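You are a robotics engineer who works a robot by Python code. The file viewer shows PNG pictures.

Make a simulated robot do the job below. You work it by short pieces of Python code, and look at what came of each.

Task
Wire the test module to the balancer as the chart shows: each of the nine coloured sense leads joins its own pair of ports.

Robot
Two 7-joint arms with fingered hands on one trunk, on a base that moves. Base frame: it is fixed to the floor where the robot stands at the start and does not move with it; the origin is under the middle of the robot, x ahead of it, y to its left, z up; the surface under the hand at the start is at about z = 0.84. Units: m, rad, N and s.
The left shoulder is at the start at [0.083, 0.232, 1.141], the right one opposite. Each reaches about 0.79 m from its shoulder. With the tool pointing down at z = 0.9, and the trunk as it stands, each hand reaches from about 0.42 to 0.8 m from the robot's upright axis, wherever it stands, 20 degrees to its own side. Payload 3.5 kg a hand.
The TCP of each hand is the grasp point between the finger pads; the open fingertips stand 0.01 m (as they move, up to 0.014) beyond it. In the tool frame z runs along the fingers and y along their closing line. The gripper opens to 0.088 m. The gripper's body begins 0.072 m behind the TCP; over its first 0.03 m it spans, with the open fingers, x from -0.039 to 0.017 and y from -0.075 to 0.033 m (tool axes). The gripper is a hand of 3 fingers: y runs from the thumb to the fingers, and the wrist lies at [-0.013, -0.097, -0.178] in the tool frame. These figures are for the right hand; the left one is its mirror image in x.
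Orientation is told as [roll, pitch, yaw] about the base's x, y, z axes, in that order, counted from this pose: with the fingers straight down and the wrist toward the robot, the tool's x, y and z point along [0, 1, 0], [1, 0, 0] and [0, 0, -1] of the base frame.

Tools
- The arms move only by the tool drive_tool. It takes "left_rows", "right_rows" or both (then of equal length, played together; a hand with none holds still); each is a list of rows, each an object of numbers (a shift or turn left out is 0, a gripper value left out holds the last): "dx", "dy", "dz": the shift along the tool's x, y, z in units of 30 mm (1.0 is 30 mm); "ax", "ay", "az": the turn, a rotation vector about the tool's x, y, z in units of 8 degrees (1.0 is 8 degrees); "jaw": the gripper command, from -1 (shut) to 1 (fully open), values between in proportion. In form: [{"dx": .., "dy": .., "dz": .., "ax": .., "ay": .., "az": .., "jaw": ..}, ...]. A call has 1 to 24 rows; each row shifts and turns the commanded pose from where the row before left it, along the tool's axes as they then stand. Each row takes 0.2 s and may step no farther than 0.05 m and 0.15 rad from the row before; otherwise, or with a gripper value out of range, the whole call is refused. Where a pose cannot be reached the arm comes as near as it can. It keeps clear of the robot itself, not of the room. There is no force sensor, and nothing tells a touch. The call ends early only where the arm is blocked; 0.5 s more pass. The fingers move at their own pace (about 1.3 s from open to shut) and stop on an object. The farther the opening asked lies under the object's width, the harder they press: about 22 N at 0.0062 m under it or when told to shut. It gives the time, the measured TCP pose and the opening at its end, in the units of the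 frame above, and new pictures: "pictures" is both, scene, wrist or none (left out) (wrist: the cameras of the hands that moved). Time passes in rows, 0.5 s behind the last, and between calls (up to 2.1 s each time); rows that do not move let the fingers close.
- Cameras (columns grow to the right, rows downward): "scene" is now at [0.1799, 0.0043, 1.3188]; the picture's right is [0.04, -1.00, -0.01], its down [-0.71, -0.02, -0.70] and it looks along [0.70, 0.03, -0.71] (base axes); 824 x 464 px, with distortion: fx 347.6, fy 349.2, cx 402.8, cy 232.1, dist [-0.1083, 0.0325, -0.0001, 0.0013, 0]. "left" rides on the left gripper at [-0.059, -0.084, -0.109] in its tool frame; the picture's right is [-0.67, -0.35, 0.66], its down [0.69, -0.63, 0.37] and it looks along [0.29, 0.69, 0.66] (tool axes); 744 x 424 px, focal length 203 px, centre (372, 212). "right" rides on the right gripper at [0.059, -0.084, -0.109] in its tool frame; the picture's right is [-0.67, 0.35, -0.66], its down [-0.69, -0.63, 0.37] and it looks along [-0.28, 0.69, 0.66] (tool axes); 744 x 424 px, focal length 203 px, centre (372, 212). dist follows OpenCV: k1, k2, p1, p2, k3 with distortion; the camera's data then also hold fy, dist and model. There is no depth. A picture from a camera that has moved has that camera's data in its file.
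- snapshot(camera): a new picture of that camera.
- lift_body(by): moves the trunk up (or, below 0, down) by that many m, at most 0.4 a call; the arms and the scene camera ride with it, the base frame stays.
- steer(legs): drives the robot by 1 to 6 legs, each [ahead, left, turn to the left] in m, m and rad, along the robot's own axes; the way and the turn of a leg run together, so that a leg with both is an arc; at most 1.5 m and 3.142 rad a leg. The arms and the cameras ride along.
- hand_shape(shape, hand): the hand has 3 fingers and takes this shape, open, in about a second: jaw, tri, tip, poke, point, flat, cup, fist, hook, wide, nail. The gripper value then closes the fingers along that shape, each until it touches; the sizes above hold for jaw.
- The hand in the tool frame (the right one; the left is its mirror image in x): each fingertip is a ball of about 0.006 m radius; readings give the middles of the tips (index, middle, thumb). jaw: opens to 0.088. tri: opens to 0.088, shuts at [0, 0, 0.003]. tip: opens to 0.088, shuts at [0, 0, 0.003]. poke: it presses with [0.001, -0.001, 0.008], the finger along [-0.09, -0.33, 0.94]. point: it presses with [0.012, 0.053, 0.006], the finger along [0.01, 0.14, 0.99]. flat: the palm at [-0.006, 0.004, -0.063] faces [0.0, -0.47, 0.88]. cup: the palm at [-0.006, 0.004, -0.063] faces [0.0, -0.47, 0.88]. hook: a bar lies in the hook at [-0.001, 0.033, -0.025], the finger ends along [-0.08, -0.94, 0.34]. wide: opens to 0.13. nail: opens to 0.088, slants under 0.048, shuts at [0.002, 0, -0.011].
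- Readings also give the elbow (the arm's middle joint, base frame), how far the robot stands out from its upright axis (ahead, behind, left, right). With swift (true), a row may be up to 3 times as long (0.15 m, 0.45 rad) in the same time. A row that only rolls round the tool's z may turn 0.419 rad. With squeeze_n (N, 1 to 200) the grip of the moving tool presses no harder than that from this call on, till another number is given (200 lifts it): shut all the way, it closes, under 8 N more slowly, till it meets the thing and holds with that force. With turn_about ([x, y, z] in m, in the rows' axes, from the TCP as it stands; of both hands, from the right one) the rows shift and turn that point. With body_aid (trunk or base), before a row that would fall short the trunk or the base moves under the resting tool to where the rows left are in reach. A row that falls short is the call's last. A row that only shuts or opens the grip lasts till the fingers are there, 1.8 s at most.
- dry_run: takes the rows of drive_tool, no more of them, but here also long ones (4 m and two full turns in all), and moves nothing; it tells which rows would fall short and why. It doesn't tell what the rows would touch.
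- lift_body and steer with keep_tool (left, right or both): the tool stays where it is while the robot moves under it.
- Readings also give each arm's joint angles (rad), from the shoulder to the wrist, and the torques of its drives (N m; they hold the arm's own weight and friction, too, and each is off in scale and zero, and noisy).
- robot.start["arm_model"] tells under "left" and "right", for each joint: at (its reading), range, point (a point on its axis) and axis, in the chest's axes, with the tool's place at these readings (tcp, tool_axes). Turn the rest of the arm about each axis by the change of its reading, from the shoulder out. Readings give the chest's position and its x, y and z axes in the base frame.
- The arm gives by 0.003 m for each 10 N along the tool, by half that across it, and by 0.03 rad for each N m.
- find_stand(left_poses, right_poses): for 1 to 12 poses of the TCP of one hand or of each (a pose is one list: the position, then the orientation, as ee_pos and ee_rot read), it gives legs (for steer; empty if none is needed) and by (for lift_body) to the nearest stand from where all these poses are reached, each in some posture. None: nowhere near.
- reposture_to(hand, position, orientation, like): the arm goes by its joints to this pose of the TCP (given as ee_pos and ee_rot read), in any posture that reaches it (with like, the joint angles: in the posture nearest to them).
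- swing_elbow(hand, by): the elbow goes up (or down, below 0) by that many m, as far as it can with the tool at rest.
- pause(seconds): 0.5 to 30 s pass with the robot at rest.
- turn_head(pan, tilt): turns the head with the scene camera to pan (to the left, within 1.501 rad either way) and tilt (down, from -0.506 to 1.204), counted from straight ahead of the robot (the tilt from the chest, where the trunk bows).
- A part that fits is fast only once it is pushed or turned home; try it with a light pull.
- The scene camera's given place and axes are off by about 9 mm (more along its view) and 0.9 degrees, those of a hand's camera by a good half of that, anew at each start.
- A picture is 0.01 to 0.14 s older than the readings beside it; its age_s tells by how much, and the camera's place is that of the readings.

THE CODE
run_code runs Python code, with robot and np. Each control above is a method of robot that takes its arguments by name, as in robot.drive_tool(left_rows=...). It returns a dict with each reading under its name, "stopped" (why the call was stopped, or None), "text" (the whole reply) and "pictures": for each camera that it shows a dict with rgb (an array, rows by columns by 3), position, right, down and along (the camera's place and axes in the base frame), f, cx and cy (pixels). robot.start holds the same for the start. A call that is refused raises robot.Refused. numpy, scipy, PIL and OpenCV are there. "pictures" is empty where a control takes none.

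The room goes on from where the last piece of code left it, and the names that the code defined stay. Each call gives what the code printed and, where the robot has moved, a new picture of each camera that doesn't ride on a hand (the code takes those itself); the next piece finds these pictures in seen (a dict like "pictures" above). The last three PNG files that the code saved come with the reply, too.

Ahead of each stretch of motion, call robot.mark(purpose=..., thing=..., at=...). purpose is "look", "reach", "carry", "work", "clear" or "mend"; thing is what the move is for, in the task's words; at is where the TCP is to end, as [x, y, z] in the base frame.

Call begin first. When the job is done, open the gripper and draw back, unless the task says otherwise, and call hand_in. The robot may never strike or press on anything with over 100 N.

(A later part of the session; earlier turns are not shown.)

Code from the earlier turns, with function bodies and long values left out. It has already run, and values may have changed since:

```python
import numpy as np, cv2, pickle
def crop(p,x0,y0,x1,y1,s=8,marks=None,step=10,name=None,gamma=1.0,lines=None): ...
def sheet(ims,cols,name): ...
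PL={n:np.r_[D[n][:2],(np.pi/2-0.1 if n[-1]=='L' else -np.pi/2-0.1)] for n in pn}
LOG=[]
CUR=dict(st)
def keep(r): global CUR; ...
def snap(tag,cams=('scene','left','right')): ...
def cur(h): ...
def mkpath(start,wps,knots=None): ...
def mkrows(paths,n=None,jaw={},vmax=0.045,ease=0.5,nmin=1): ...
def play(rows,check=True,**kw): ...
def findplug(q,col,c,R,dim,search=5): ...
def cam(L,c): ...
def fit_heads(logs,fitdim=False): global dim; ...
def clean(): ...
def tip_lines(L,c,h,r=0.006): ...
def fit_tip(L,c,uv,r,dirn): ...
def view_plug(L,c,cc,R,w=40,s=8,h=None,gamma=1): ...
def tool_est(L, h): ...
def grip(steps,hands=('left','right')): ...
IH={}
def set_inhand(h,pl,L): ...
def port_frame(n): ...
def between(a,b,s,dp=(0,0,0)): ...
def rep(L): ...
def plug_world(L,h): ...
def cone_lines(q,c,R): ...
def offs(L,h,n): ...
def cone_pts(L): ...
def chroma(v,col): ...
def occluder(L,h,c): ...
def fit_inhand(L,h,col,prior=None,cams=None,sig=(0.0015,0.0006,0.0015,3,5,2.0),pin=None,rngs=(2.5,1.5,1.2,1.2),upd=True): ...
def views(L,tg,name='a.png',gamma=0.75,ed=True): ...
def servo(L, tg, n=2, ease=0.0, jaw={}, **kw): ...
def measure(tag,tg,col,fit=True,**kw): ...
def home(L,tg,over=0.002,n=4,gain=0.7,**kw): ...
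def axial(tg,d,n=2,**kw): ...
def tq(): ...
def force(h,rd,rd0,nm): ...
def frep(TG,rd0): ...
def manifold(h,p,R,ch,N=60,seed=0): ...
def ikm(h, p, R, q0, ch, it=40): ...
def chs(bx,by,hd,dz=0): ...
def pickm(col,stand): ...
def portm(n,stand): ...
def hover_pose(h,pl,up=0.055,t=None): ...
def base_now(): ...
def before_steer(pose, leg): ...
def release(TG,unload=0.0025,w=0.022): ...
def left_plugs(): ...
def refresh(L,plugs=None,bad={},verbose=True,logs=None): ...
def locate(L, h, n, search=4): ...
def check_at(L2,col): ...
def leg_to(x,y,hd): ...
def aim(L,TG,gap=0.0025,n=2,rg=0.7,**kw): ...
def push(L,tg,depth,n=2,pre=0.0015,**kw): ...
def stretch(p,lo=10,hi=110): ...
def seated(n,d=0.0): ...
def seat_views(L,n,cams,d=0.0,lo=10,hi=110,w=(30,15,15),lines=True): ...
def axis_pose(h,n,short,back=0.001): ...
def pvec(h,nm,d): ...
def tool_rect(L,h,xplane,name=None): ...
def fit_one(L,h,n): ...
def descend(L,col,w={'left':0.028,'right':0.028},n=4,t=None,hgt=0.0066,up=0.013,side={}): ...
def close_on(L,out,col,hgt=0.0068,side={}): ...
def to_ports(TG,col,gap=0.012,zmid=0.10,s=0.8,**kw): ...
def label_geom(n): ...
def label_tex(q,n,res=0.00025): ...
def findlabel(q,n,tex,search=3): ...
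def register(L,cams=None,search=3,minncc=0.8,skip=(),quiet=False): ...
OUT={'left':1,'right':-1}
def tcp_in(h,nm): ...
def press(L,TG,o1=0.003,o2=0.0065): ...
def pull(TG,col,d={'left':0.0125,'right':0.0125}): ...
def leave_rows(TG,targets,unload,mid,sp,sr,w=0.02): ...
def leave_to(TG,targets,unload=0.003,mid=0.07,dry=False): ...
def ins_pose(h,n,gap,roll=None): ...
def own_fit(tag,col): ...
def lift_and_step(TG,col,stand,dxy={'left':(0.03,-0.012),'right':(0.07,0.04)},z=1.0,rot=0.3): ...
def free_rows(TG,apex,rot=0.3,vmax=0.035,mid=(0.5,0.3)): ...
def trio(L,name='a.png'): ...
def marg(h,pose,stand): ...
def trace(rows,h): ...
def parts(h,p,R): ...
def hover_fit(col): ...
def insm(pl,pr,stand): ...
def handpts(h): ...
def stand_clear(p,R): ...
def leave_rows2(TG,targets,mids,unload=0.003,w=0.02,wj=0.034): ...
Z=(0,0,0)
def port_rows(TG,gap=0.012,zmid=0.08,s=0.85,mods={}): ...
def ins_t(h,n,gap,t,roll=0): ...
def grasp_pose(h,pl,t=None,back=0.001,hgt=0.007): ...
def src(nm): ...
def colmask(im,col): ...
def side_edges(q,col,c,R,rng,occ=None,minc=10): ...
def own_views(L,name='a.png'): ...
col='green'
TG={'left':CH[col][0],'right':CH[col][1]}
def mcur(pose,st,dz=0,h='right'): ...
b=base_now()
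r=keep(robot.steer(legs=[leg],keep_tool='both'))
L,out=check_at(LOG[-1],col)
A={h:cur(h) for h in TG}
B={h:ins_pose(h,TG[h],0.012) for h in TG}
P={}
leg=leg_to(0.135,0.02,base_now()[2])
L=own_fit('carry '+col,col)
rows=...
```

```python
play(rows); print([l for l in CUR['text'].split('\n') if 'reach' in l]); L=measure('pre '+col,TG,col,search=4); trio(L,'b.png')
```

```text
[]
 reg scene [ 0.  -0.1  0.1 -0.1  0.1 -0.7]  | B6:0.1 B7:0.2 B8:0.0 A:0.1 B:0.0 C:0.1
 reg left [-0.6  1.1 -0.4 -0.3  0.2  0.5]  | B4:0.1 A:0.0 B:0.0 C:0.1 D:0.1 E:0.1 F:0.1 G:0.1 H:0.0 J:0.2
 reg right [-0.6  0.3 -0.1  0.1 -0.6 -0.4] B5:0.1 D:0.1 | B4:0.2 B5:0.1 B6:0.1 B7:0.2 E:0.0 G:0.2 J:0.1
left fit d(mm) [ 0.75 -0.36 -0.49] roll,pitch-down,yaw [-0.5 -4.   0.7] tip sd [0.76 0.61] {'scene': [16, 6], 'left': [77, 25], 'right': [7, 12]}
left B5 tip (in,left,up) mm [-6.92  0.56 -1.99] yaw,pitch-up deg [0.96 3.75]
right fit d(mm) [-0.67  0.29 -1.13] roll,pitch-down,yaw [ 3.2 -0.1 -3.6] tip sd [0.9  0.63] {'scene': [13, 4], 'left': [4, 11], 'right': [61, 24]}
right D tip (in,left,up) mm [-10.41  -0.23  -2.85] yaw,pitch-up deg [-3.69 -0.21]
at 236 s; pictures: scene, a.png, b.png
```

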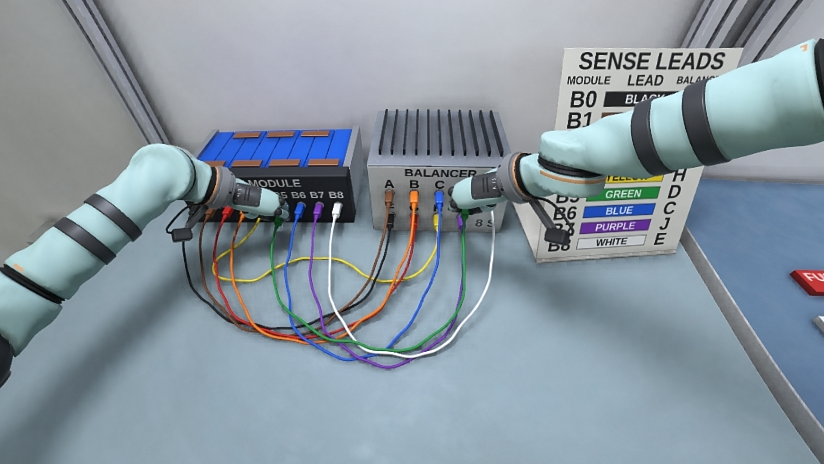

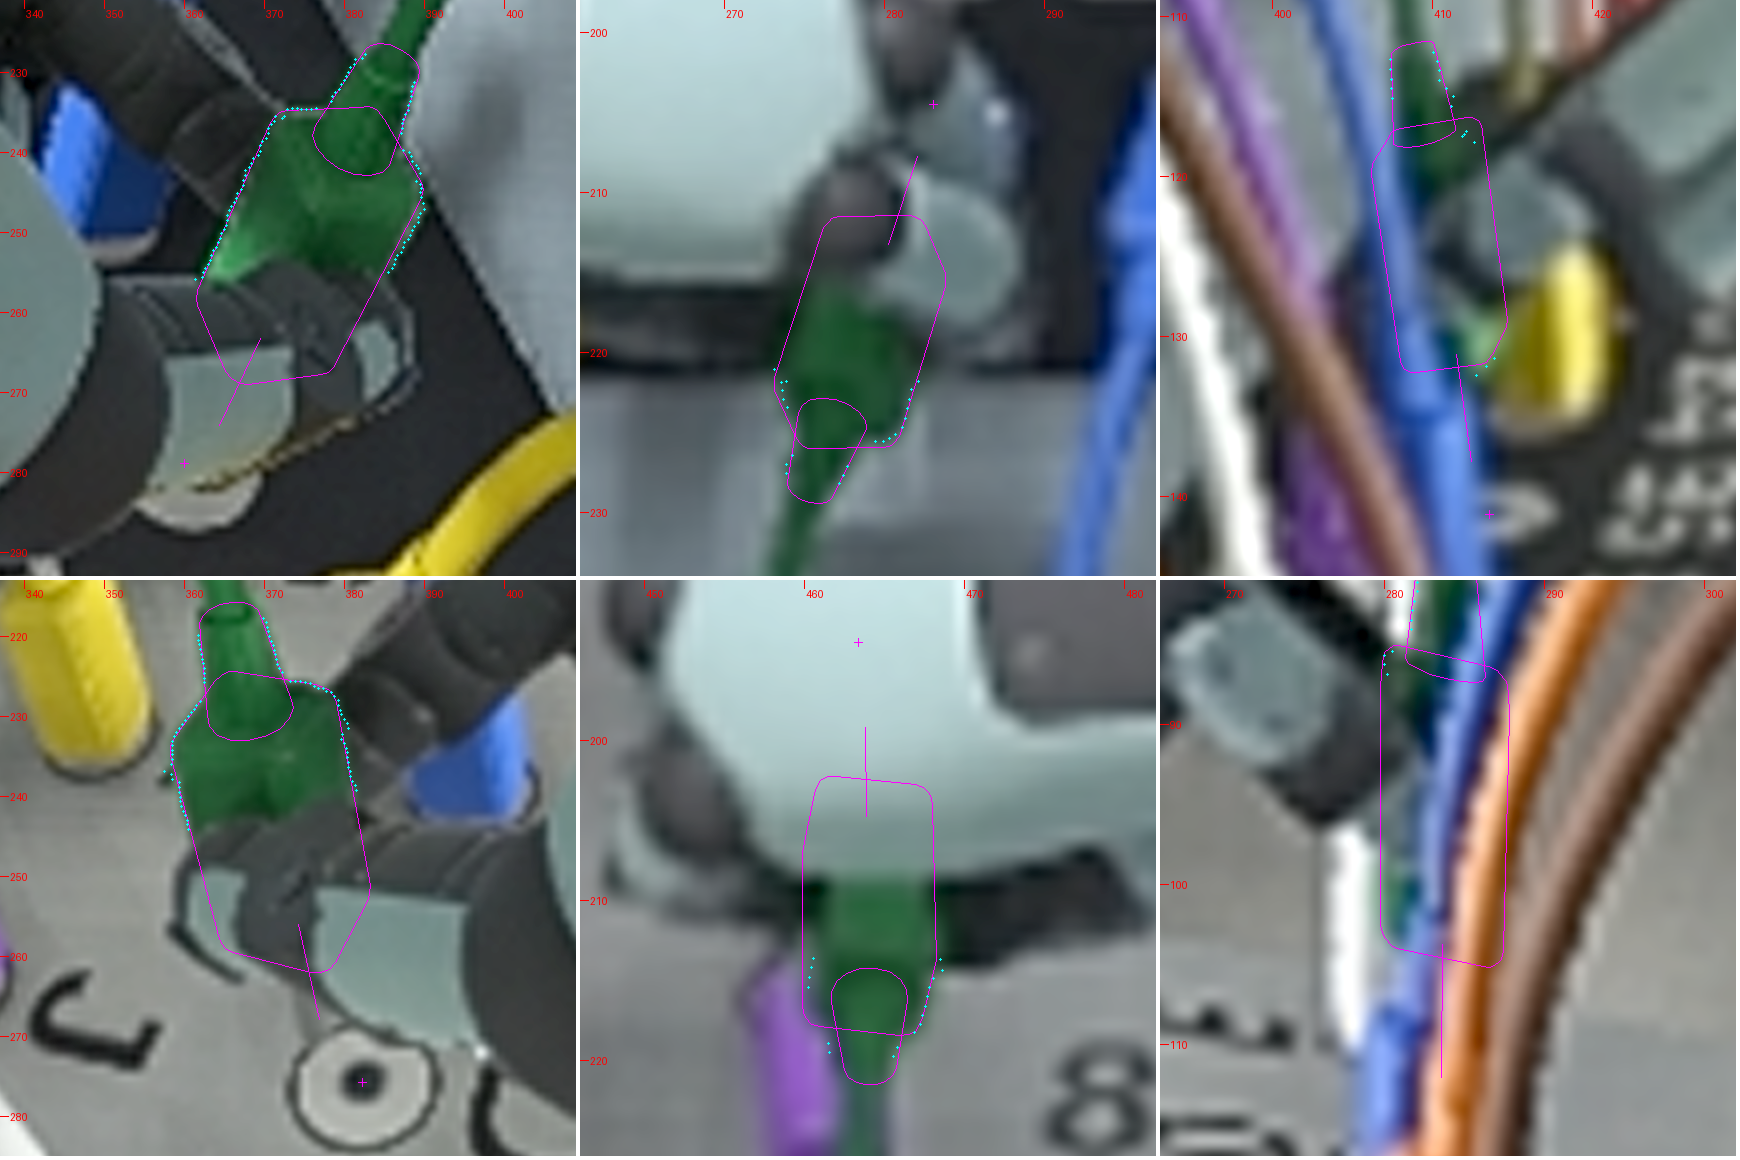

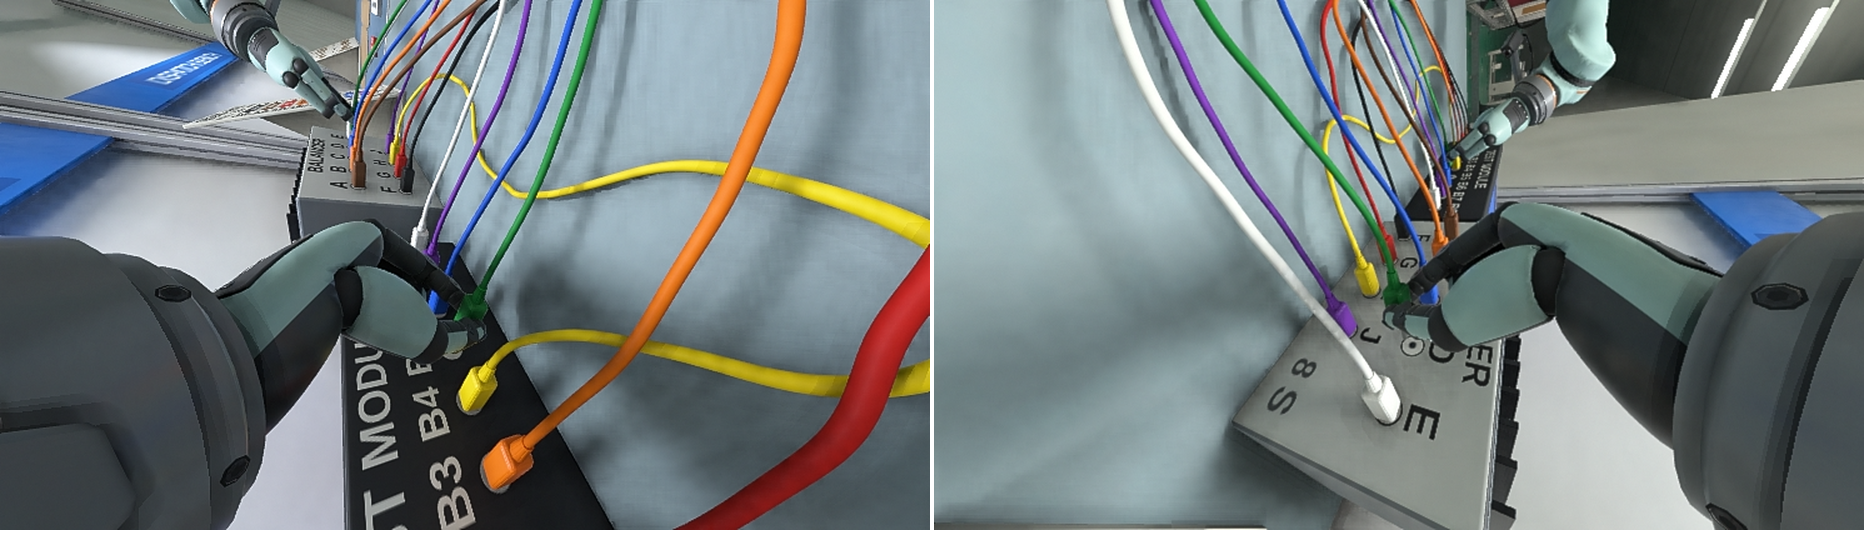

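```python
robot.mark(purpose='work',thing='plug the green sense lead into B5 and D',at=[float(v) for v in ins_pose('left',TG['left'],-0.0135)[0]])
IH0=dict(IH); aim(L,TG,gap=0.0035,n=2,rg=0.55); L=measure('near '+col,TG,col,skip=tuple(TG.values()))
```

```text
reg scene [ 0.  -0.1  0.2 -0.2  0.2 -0.9]  | B6:0.2 B7:0.2 B8:0.1 A:0.1 B:0.0 C:0.1
 reg left [ 0.1 -0.6 -0.5  0.7 -0.4  0.2]  | B4:0.0 A:0.1 B:0.0 C:0.1 D:0.1 E:0.2 F:0.1 G:0.0 H:0.1 J:0.0
 reg right [ 0.5 -0.5  1.9 -0.5 -0.3 -0.1]  | B4:0.2 B5:0.2 B6:0.0 B7:0.2 E:0.2 G:0.2 J:0.1
left fit d(mm) [ 0.06 -0.18 -0.13] roll,pitch-down,yaw [-0.4 -0.2 -0.2] tip sd [0.76 0.64] {'scene': [18, 6], 'left': [76, 25], 'right': [12, 12]}
left B5 tip (in,left,up) mm [-4.12 -1.73  1.85] yaw,pitch-up deg [0.41 1.89]
right fit d(mm) [ 1.8  -1.33  2.48] roll,pitch-down,yaw [-4.  -7.1  8.1] tip sd [0.71 0.53] {'scene': [14, 6], 'left': [17, 18], 'right': [58, 21]}
right D tip (in,left,up) mm [-1.3   3.24  5.85] yaw,pitch-up deg [6.14 6.85]
at 238 s; pictures: scene, a.png
```

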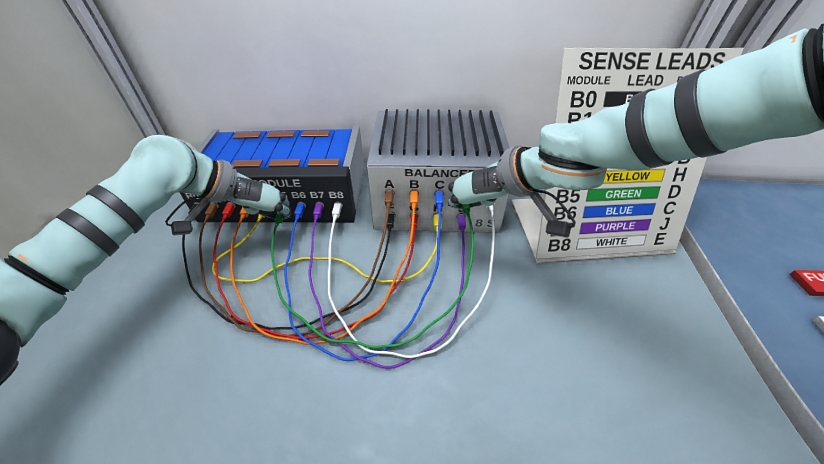

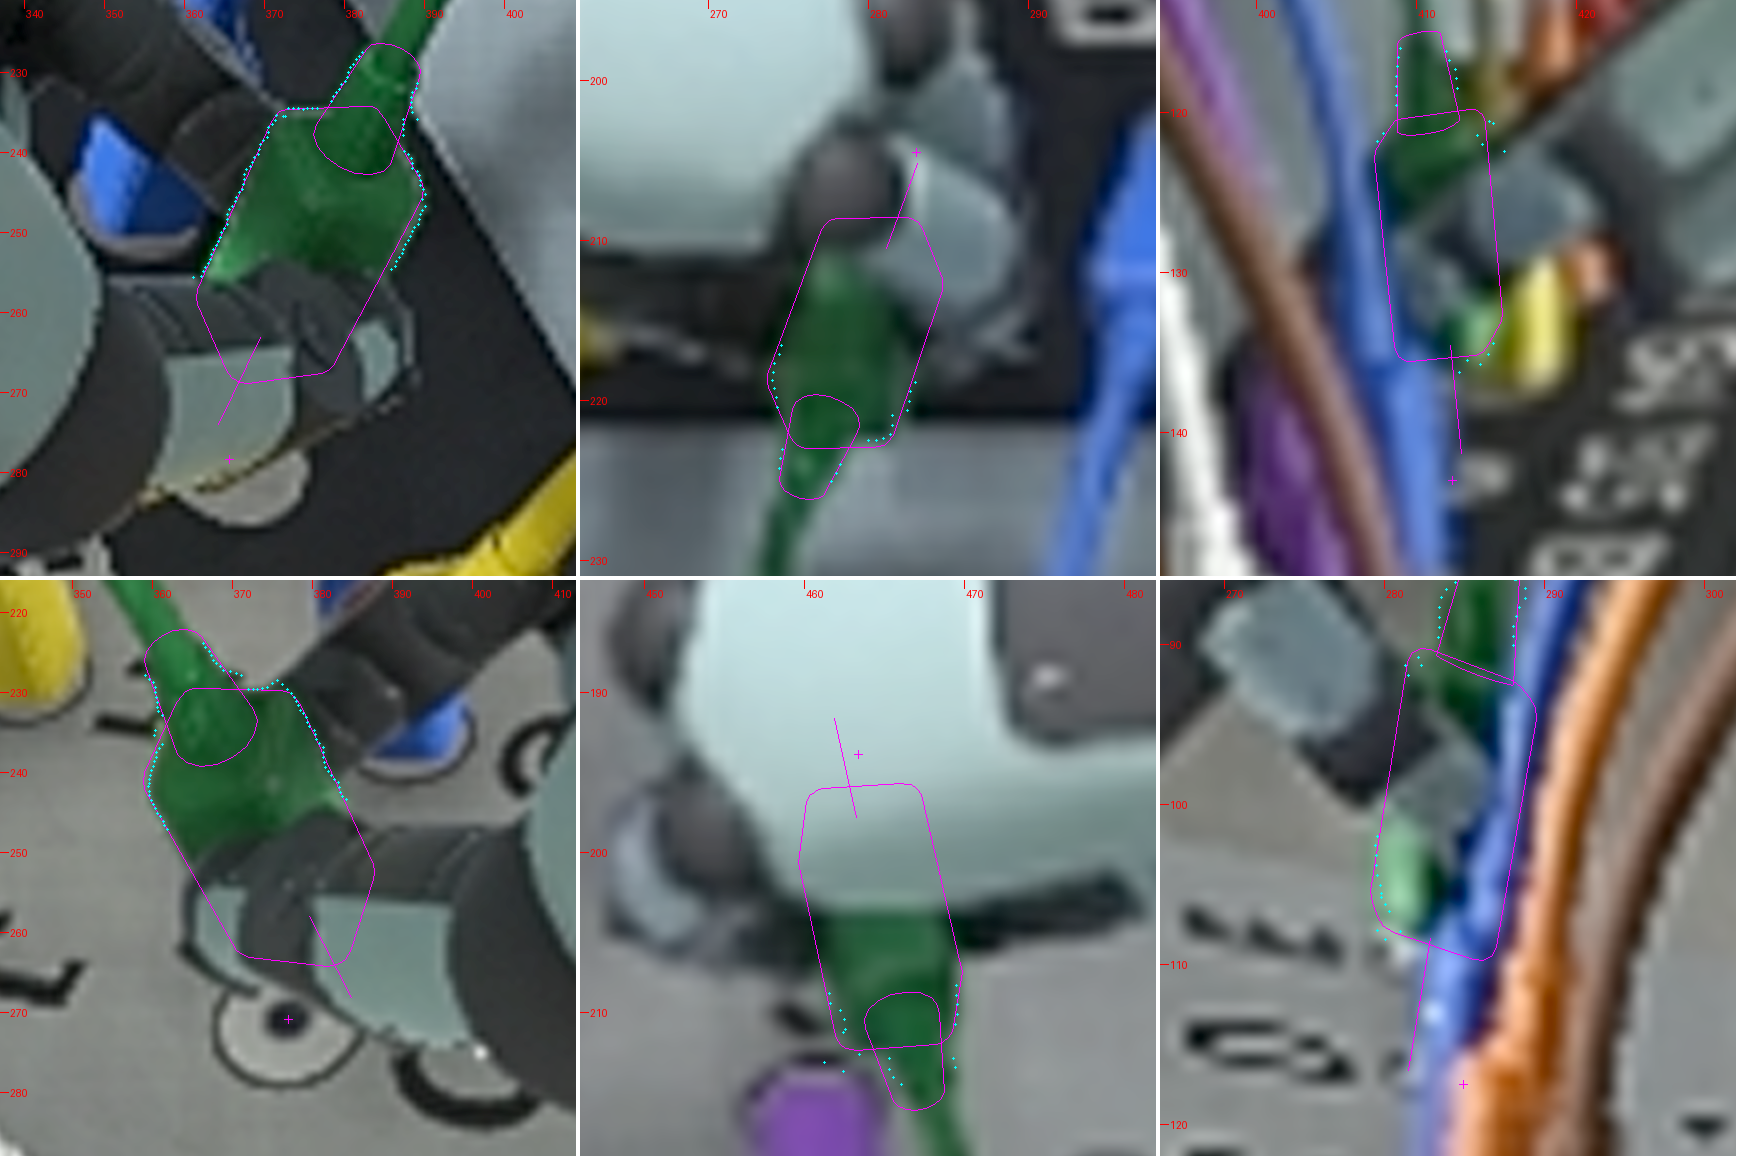

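```python
print(CUR['right_fingertips'],CUR['right_finger_gap'])
keep(robot.pause(seconds=0.5)); print(CUR['right_fingertips'],CUR['right_finger_gap'])
IHp=dict(IH0); IH0['right']=(0.5*(IH0['right'][0]+IH['right'][0]),between(IH0['right'],IH['right'],0.6)[1])
L=measure('near2 '+col,TG,col,skip=tuple(TG.values()),quiet=True); trio(L,'b.png')
```

```text
[[0.0013, 0.01, 0.0033], [-0.0069, -0.0015, -0.0493], [-0.0039, -0.0091, 0.0017]] 0.0077
[[0.0012, 0.0095, 0.0032], [-0.0069, -0.0015, -0.0493], [-0.0025, -0.0091, 0.0015]] 0.0077
left fit d(mm) [ 0.07 -0.2  -0.15] roll,pitch-down,yaw [-0.4 -0.1 -0.2] tip sd [0.78 0.66] {'scene': [18, 6], 'left': [74, 25], 'right': [9, 10]}
left B5 tip (in,left,up) mm [-4.   -1.77  1.63] yaw,pitch-up deg [0.37 1.88]
right fit d(mm) [ 1.04 -0.62  0.91] roll,pitch-down,yaw [-5.  -1.6  4.5] tip sd [0.66 0.45] {'scene': [13, 6], 'left': [15, 13], 'right': [58, 20]}
right D tip (in,left,up) mm [-0.86  3.6   4.53] yaw,pitch-up deg [7.38 5.45]
at 238 s; pictures: scene, a.png, b.png
```

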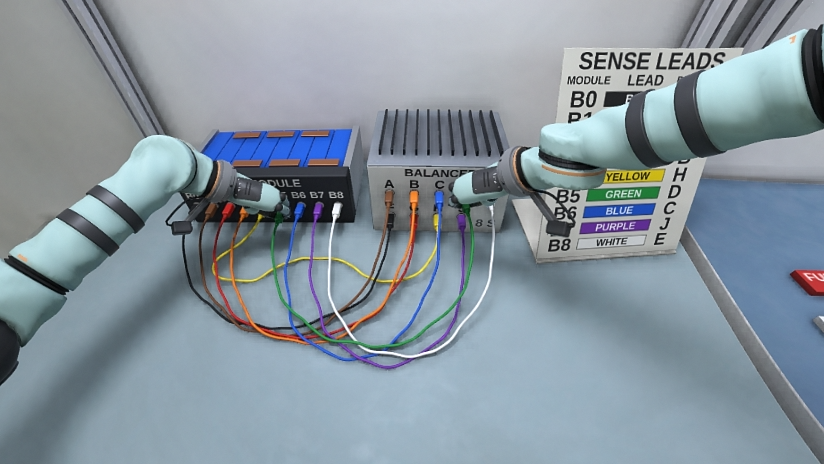

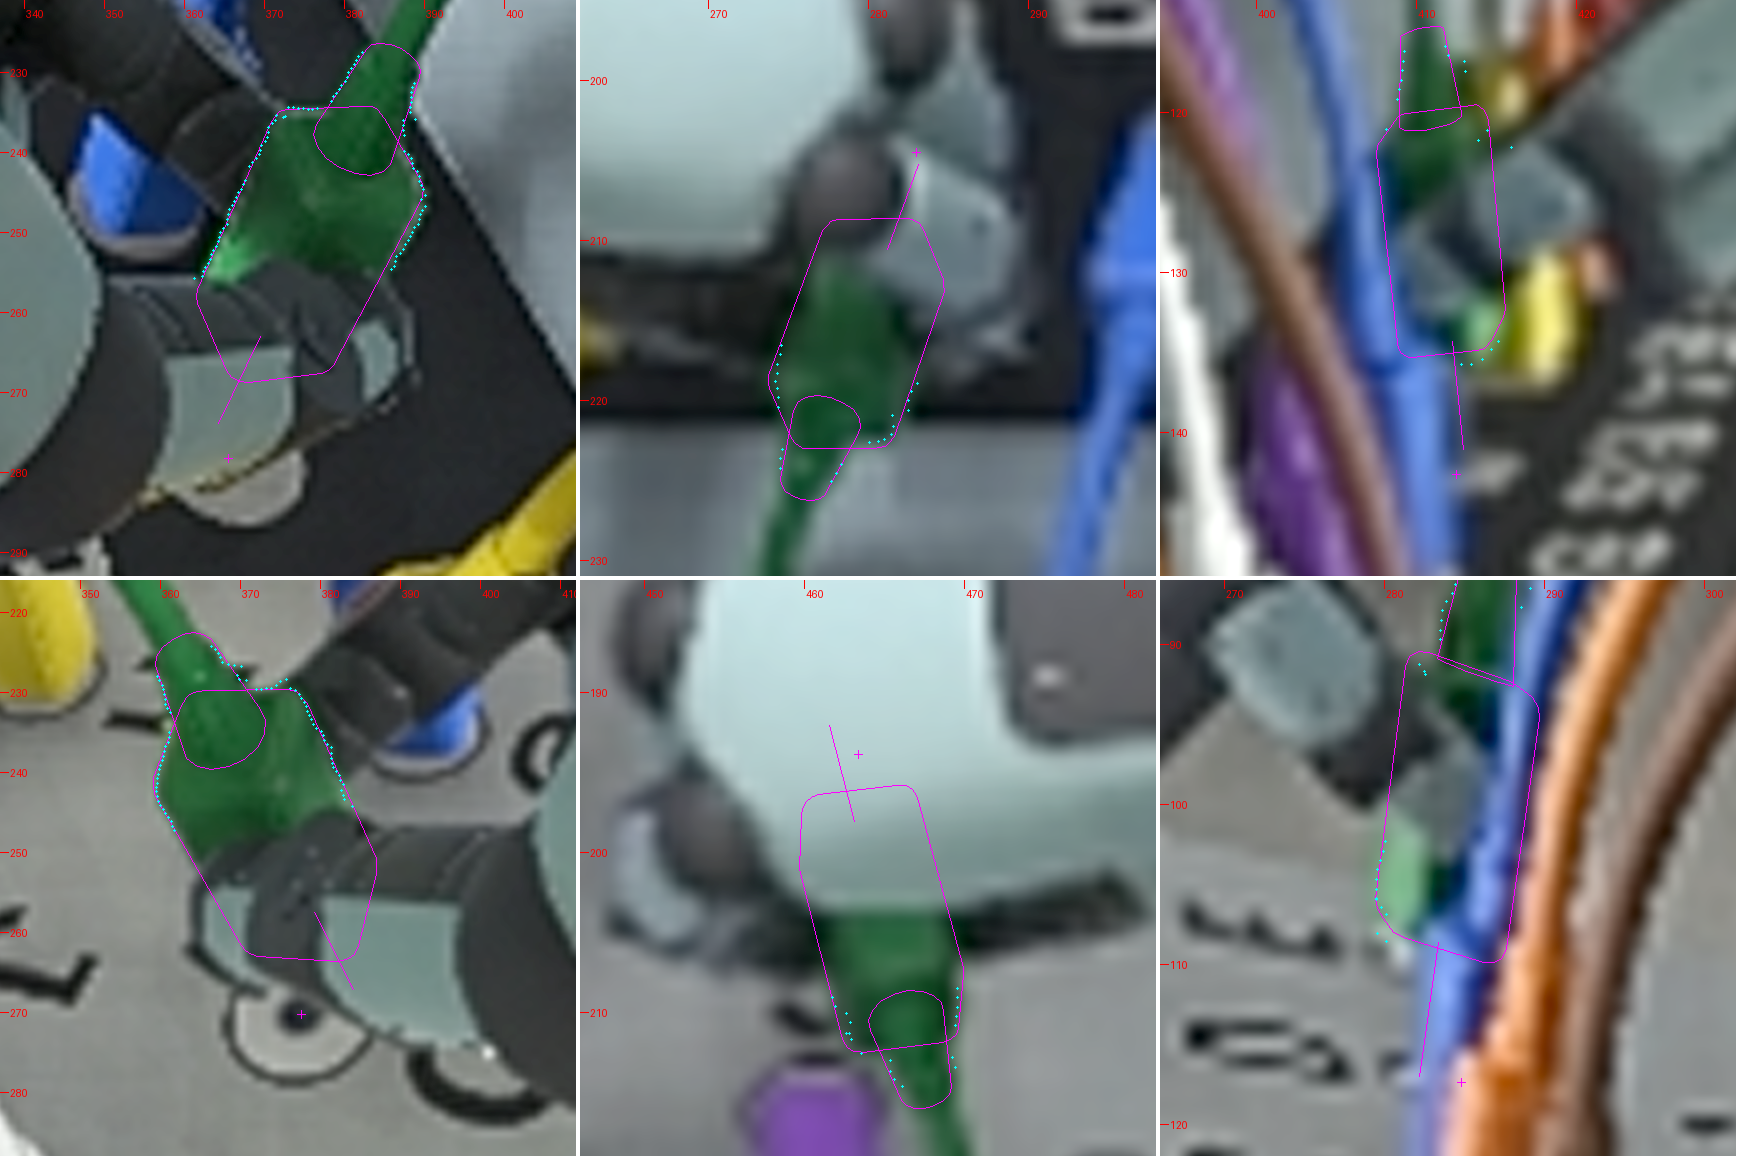

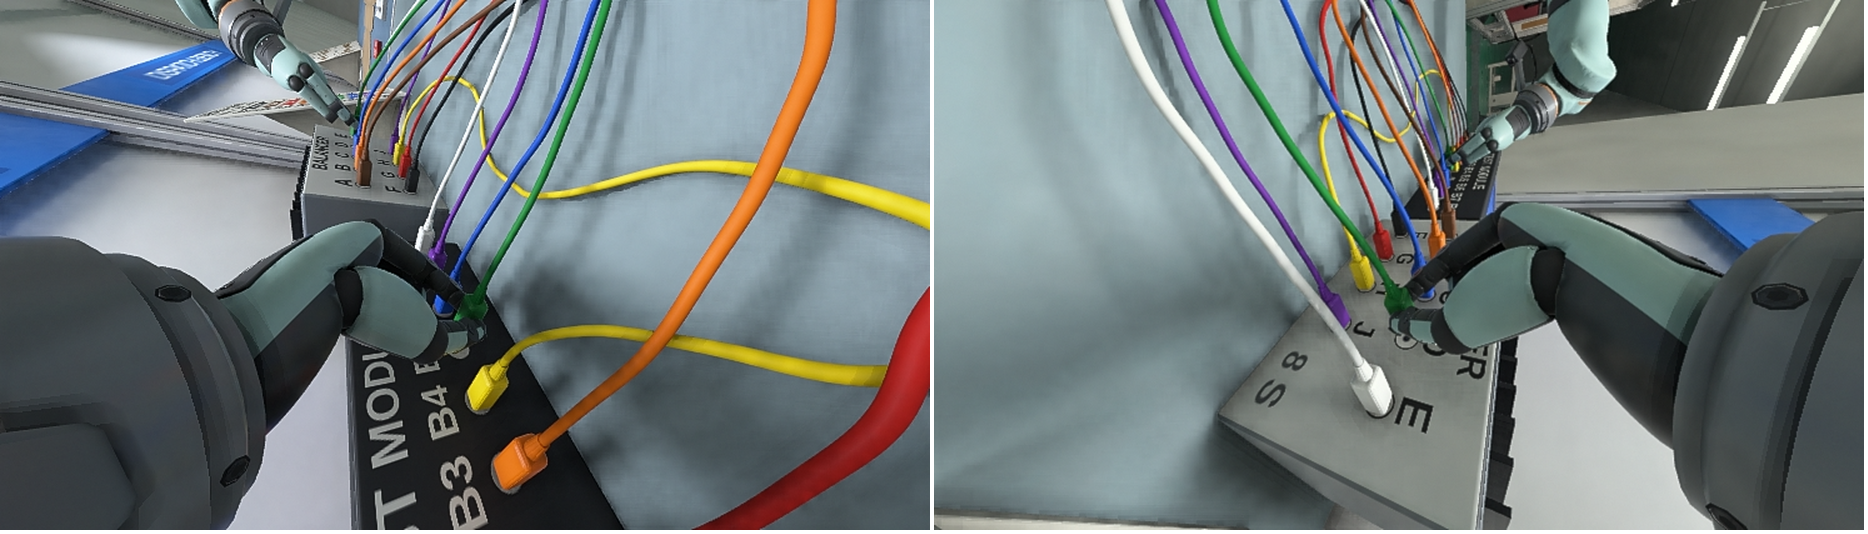

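```python
for x in LOG[-30:]: print(x['tag'],x['rd']['right_fingertips'][0],x['rd']['right_fingertips'][2],'|',x['rd']['left_fingertips'][0],x['rd']['left_fingertips'][2])
p,R=tool_est(L,'right'); c,Rn=port_frame('D')
for v in [(0,-0.0105,0.002),(0,-0.03,-0.012),(0,-0.036,-0.04),(0,0.0105,0.002),(0,0.021,-0.018)]: print(np.round(Rn.T@(p+R@v-c)*1000,1))
q=cam(L,'right'); I1=crop(q,320,210,440,340,7,gamma=0.75); I2=crop(cam(L,'scene'),440,170,510,246,12,gamma=0.75); sheet([I1,I2],2,'a.png')
```

```text
home blue [0.0006, 0.0087, 0.0038] [0.0026, -0.0097, 0.0025] | [-0.0006, 0.008, 0.0028] [-0.004, -0.0115, 0.0022]
pull blue [0.0006, 0.0087, 0.0038] [0.0002, -0.0102, 0.0014] | [-0.0012, 0.0089, 0.0022] [-0.0002, -0.0104, 0.0017]
hover purple [-0.0003, 0.0229, 0.0029] [0.0001, -0.0221, 0.0023] | [-0.0004, 0.0228, 0.0025] [0.0005, -0.0237, 0.002]
at purple [0.0003, 0.0194, 0.0037] [0.0003, -0.0209, 0.003] | [0.0002, 0.0168, 0.0035] [0.0005, -0.0175, 0.0021]
grip purple [0.0003, 0.0111, 0.0025] [0.0003, -0.0105, 0.0026] | [-0.0003, 0.0098, 0.0027] [-0.0003, -0.0087, 0.002]
carry purple [0.0003, 0.0111, 0.0025] [0.0003, -0.0105, 0.0026] | [-0.0005, 0.0112, 0.0027] [-0.0012, -0.0089, 0.0016]
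pre purple [0.001, 0.0091, 0.0034] [0.0, -0.0114, 0.0024] | [-0.0007, 0.0105, 0.0033] [-0.0005, -0.0091, 0.0031]
near purple [0.0003, 0.0103, 0.0039] [0.0015, -0.0105, 0.002] | [-0.0007, 0.0105, 0.0033] [-0.0002, -0.0097, 0.0019]
in purple [0.0003, 0.0103, 0.0039] [0.0015, -0.0105, 0.002] | [-0.001, 0.0094, 0.0026] [-0.0002, -0.0097, 0.0019]
home purple [0.0012, 0.0092, 0.0025] [0.0038, -0.0088, 0.0022] | [-0.0011, 0.0092, 0.0032] [-0.004, -0.0098, 0.002]
pull purple [0.0013, 0.0092, 0.0021] [-0.0011, -0.009, 0.0018] | [-0.0001, 0.0092, 0.0021] [0.0001, -0.0091, 0.0026]
hover white [0.0004, 0.0241, 0.0026] [0.0001, -0.0237, 0.0025] | [0.0, 0.0237, 0.0044] [0.0011, -0.0233, 0.0028]
at white [-0.0004, 0.0194, 0.003] [-0.0001, -0.0198, 0.0021] | [0.0, 0.0192, 0.0028] [-0.0003, -0.0192, 0.0024]
grip white [-0.0002, 0.0099, 0.0026] [0.0004, -0.0091, 0.002] | [-0.001, 0.0077, 0.0027] [0.0003, -0.012, 0.0022]
carry white [-0.0002, 0.0099, 0.0026] [0.0004, -0.0091, 0.002] | [-0.001, 0.0077, 0.0027] [-0.0012, -0.0121, 0.0024]
pre white [-0.0002, 0.0099, 0.0026] [0.0004, -0.0091, 0.002] | [-0.001, 0.0077, 0.0027] [0.0003, -0.0119, 0.0008]
near white [-0.0002, 0.0099, 0.0026] [0.0004, -0.0091, 0.002] | [-0.001, 0.0077, 0.0027] [-0.0001, -0.0124, 0.001]
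in white [-0.0002, 0.0099, 0.0026] [0.0004, -0.0091, 0.0028] | [-0.0031, 0.0083, 0.0032] [-0.002, -0.0121, 0.0015]
home white [0.001, 0.0097, 0.0033] [0.0027, -0.0084, 0.002] | [-0.0016, 0.0074, 0.0025] [-0.0043, -0.0099, 0.0012]
pull white [0.0002, 0.01, 0.0033] [-0.0006, -0.009, 0.0014] | [-0.0013, 0.0086, 0.0032] [-0.0008, -0.0092, 0.0006]
after white [0.0002, 0.0229, 0.0039] [0.0002, -0.0225, 0.0026] | [0.0, 0.0224, 0.0041] [-0.0002, -0.0225, 0.002]
hover green [0.0002, 0.0229, 0.0039] [0.0002, -0.0225, 0.0026] | [0.0, 0.0224, 0.0041] [-0.0002, -0.0225, 0.002]
at green [0.0004, 0.019, 0.0025] [0.0, -0.0208, 0.0017] | [0.0, 0.0204, 0.0029] [-0.0004, -0.0212, 0.0028]
grip green [0.0004, 0.019, 0.0025] [0.0, -0.0208, 0.0017] | [0.0, 0.0204, 0.0029] [-0.0004, -0.0212, 0.0028]
at green 2 [0.0004, 0.019, 0.0025] [0.0, -0.0208, 0.0017] | [0.0, 0.0204, 0.0029] [-0.0004, -0.0212, 0.0028]
grip green [0.0013, 0.01, 0.0033] [0.0, -0.0085, 0.0018] | [-0.001, 0.0097, 0.0036] [0.0, -0.0109, 0.0019]
carry green [0.0013, 0.01, 0.0033] [0.0, -0.0085, 0.0018] | [-0.001, 0.0101, 0.0027] [-0.0013, -0.0114, 0.0022]
pre green [0.0013, 0.01, 0.0033] [0.0033, -0.009, 0.0023] | [-0.0005, 0.009, 0.0029] [-0.0006, -0.0113, 0.0021]
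near green [0.0013, 0.01, 0.0033] [-0.0039, -0.0091, 0.0017] | [-0.0005, 0.009, 0.0029] [-0.0006, -0.0113, 0.0021]
near2 green [0.0012, 0.0095, 0.0032] [-0.0025, -0.0091, 0.0015] | [-0.0005, 0.009, 0.0029] [-0.0006, -0.0113, 0.0021]
[-29.8  -9.3   2.3]
[-37.1 -29.   14. ]
[-52.4 -35.4  37.2]
[-30.5  11.7   2.2]
[-41.9  21.9  18.8]
at 238 s; pictures: a.png
```

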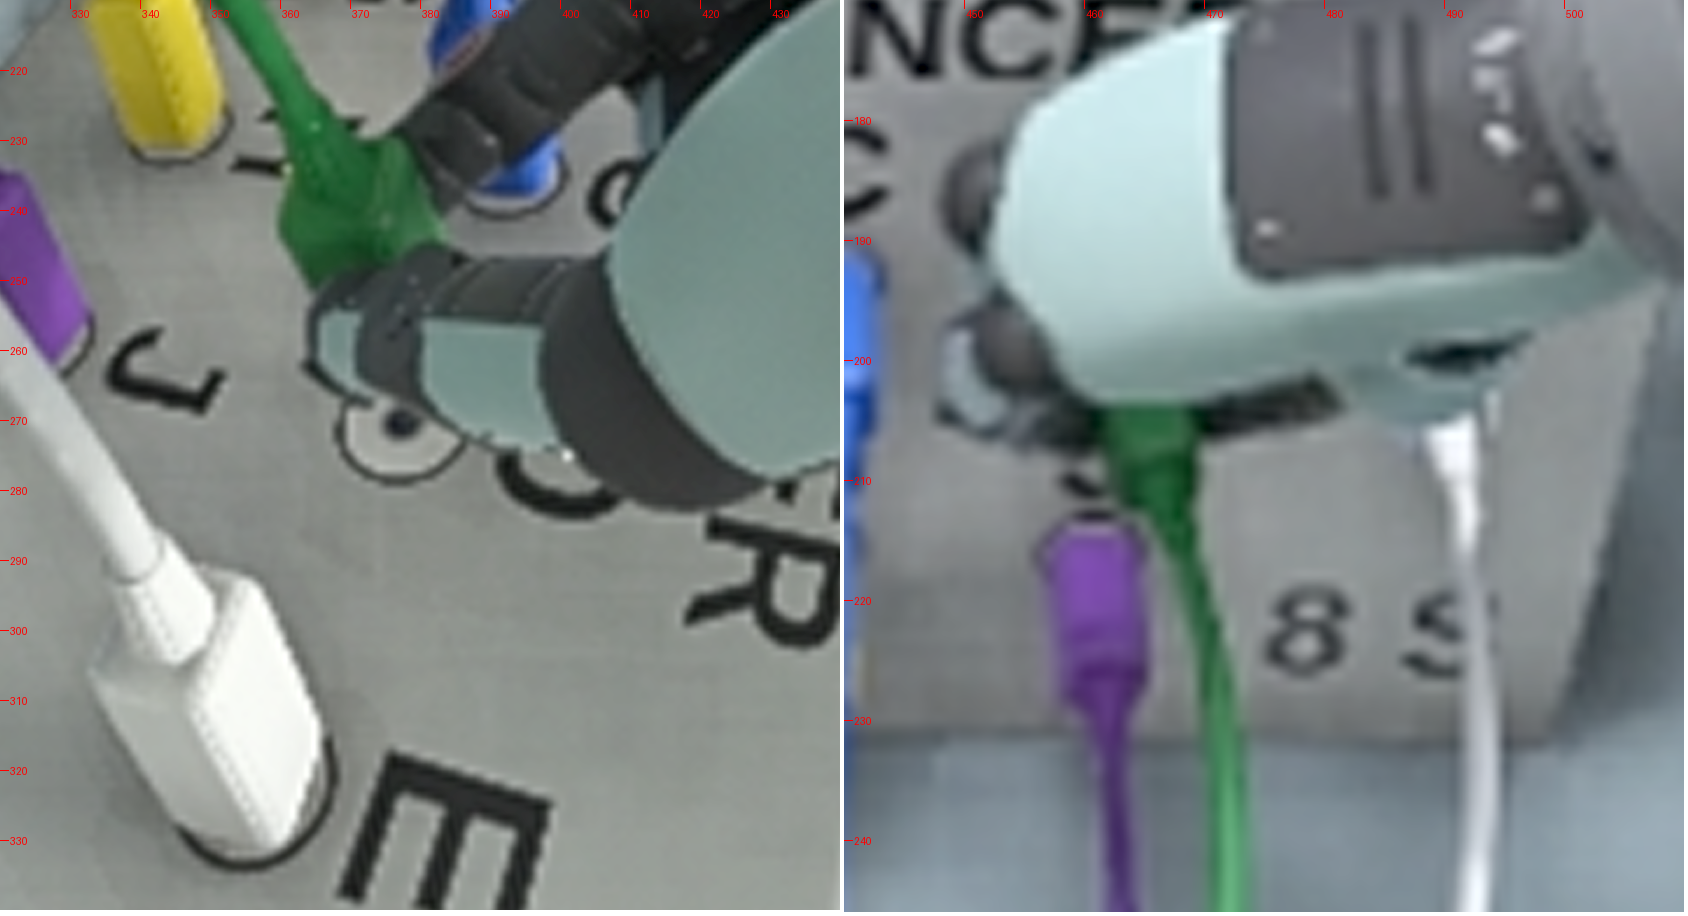

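```python
ims=[]
for i in range(4):
    s=robot.snapshot(camera='right'); pc=s['pictures']['right']; print(s.get('time'),s.get('right_fingertips'),pc.get('age_s')); ims.append(crop(pc,345,210,405,285,7,gamma=0.75))
sheet(ims,4,'a.png')
```

```text
None None 0.096
None None 0.096
None None 0.096
None None 0.096
at 238 s; pictures: a.png
```

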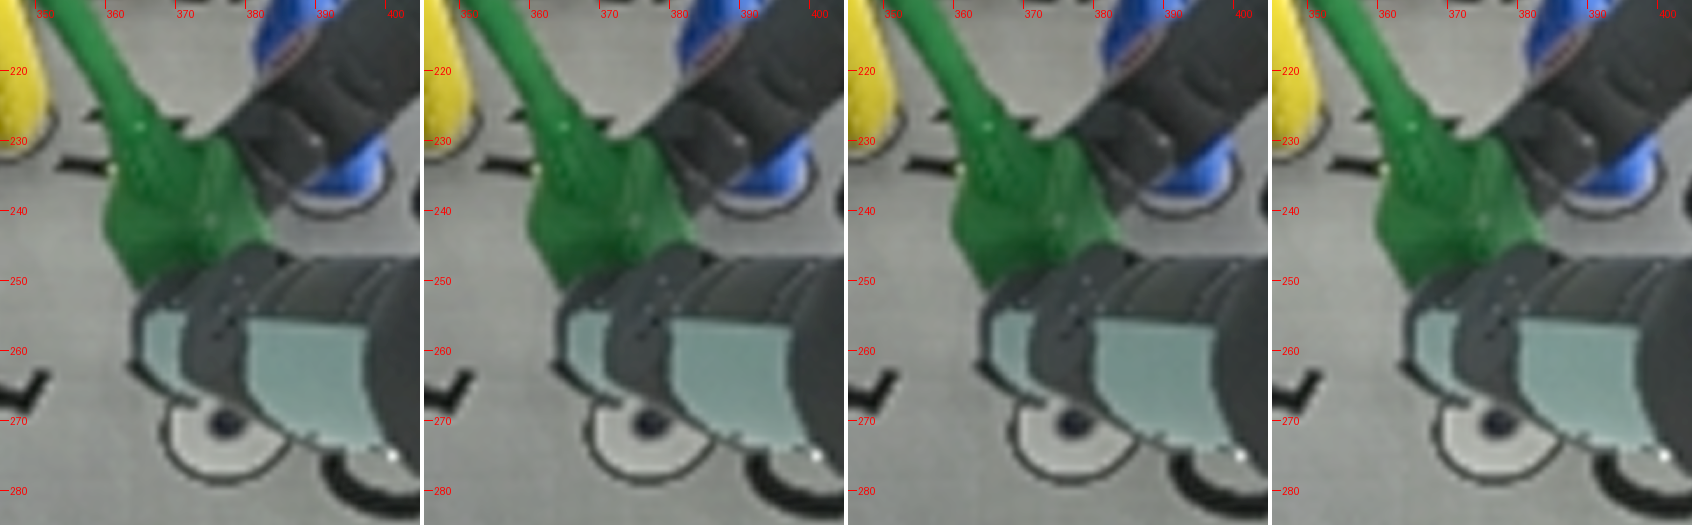

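```python
keep(robot.pause(seconds=0.7)); print(CUR['time'],CUR['right_fingertips'],CUR['right_finger_gap'])
snap('near3 green'); ims=[crop(x['pics']['right'],345,205,405,285,7,gamma=0.75) for x in LOG if x['tag'] in('pre green','near green','near2 green','near3 green')]
sheet(ims,4,'a.png')
```

```text
238.8 [[0.0012, 0.0095, 0.0032], [-0.0069, -0.0015, -0.0493], [-0.001, -0.0099, 0.002]] 0.0078
at 239 s; pictures: scene, a.png
```

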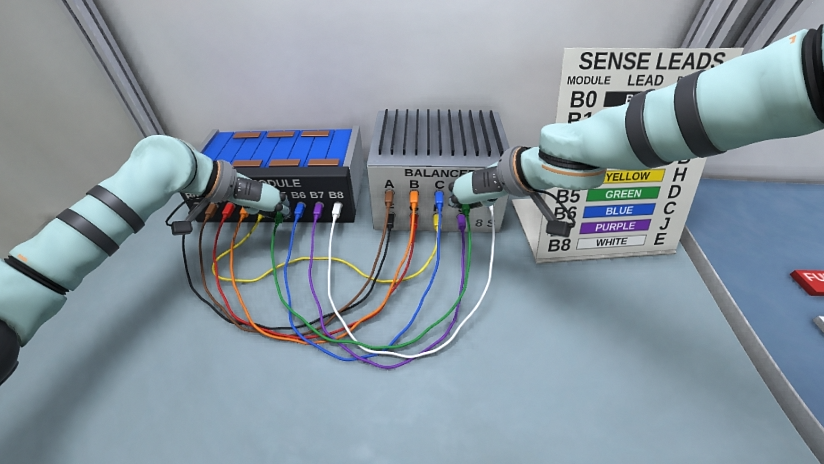

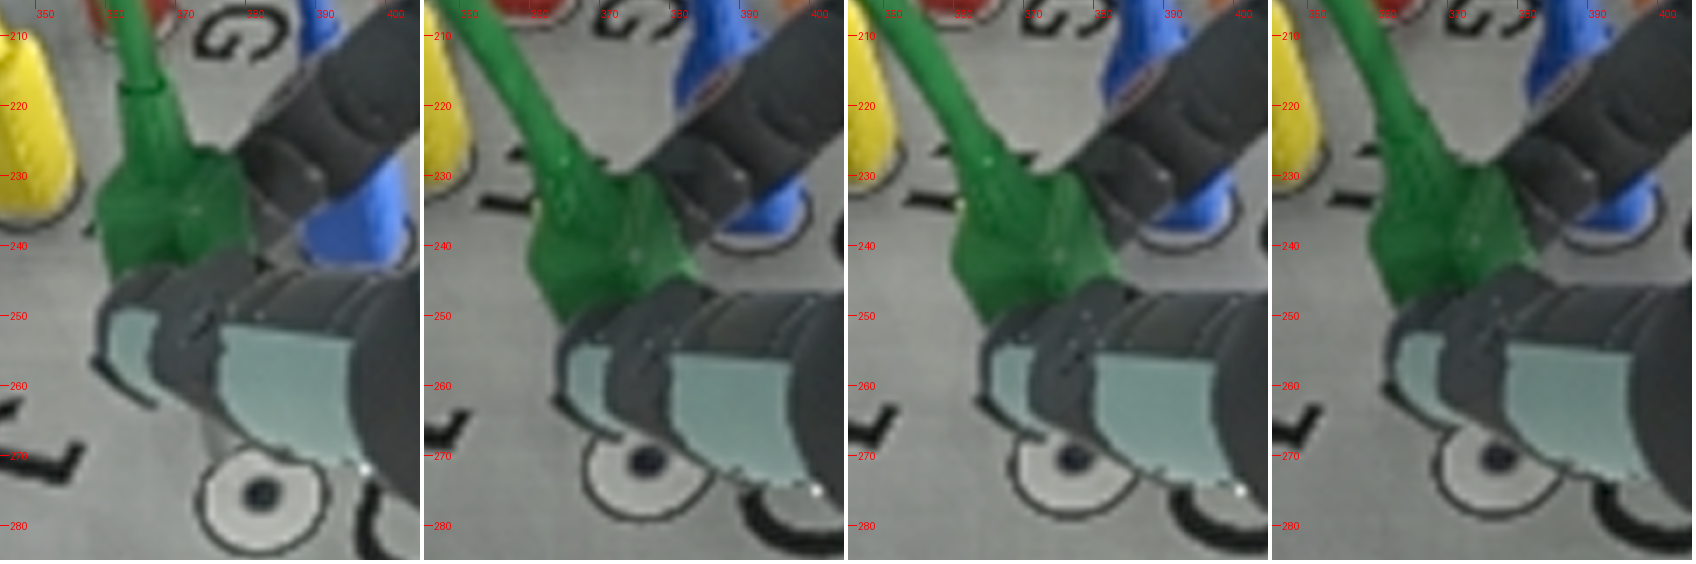

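```python
ims=[]
for dt in (0.5,0.6,0.5):
    keep(robot.pause(seconds=dt)); print(CUR['time'],CUR['right_fingertips'][::2],CUR['right_finger_gap'],CUR['left_fingertips'][::2])
    snap('rest green'); ims.append(crop(LOG[-1]['pics']['right'],345,205,405,285,7,gamma=0.75))
sheet(ims,4,'a.png')
```

```text
239.4 [[0.0012, 0.0095, 0.0032], [-0.001, -0.0099, 0.002]] 0.0078 [[-0.0005, 0.009, 0.0029], [-0.0006, -0.0113, 0.0021]]
240.0 [[0.0012, 0.0095, 0.0032], [-0.001, -0.0099, 0.002]] 0.0078 [[-0.0005, 0.009, 0.0029], [-0.0006, -0.0113, 0.0021]]
240.5 [[0.0012, 0.0095, 0.0032], [-0.001, -0.0099, 0.002]] 0.0078 [[-0.0005, 0.009, 0.0029], [-0.0006, -0.0113, 0.0021]]
at 240 s; pictures: scene, a.png
```

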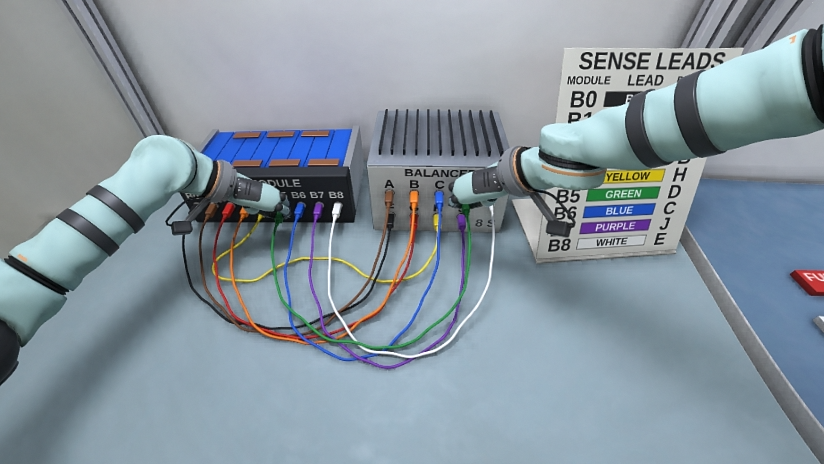

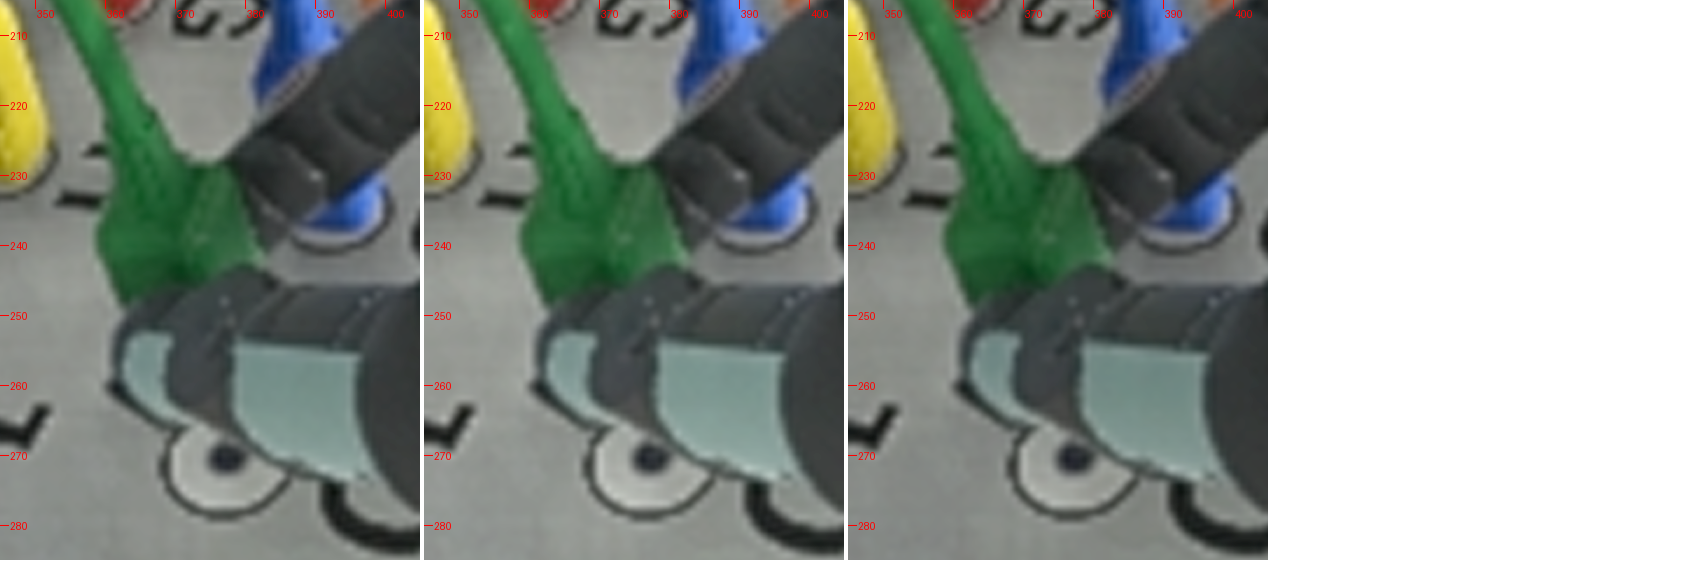

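```python
L=LOG[-1]; register(L,skip=tuple(TG.values()))
IH['right']=IH0['right']
for h in TG: fit_inhand(L,h,col,IH0[h],sig=(0.002,0.001,0.002,4,5,3),rngs=(3,2.5,1.5,1.2,1.2)); offs(L,h,TG[h])
views(L,TG)
```

```text
reg scene [ 0.  -0.1  0.1 -0.1  0.2 -0.7]  | B6:0.1 B7:0.2 B8:0.0 A:0.1 B:0.0 C:0.1
 reg left [ 0.  -0.4 -0.   0.4 -0.3  0. ]  | B4:0.0 A:0.1 B:0.0 C:0.2 D:0.2 E:0.2 F:0.1 G:0.0 H:0.1 J:0.0
 reg right [ 0.2 -0.2  2.1 -0.9 -0.3  0. ]  | B4:0.3 B5:0.2 B6:0.1 B7:0.2 E:0.1 G:0.2 J:0.1
left fit d(mm) [ 0.04 -0.15 -0.08] roll,pitch-down,yaw [-0.7 -0.4 -0. ] tip sd [0.91 0.75] {'scene': [18, 6], 'left': [77, 25], 'right': [8, 11]}
left B5 tip (in,left,up) mm [-4.   -1.59  1.84] yaw,pitch-up deg [0.59 2.15]
right fit d(mm) [-0.15 -0.57  0.36] roll,pitch-down,yaw [-3.  -0.9  0. ] tip sd [0.81 0.59] {'scene': [16, 5], 'left': [15, 16], 'right': [62, 24]}
right D tip (in,left,up) mm [-1.82  1.44  3.7 ] yaw,pitch-up deg [2.92 4.99]
at 240 s; pictures: a.png
```

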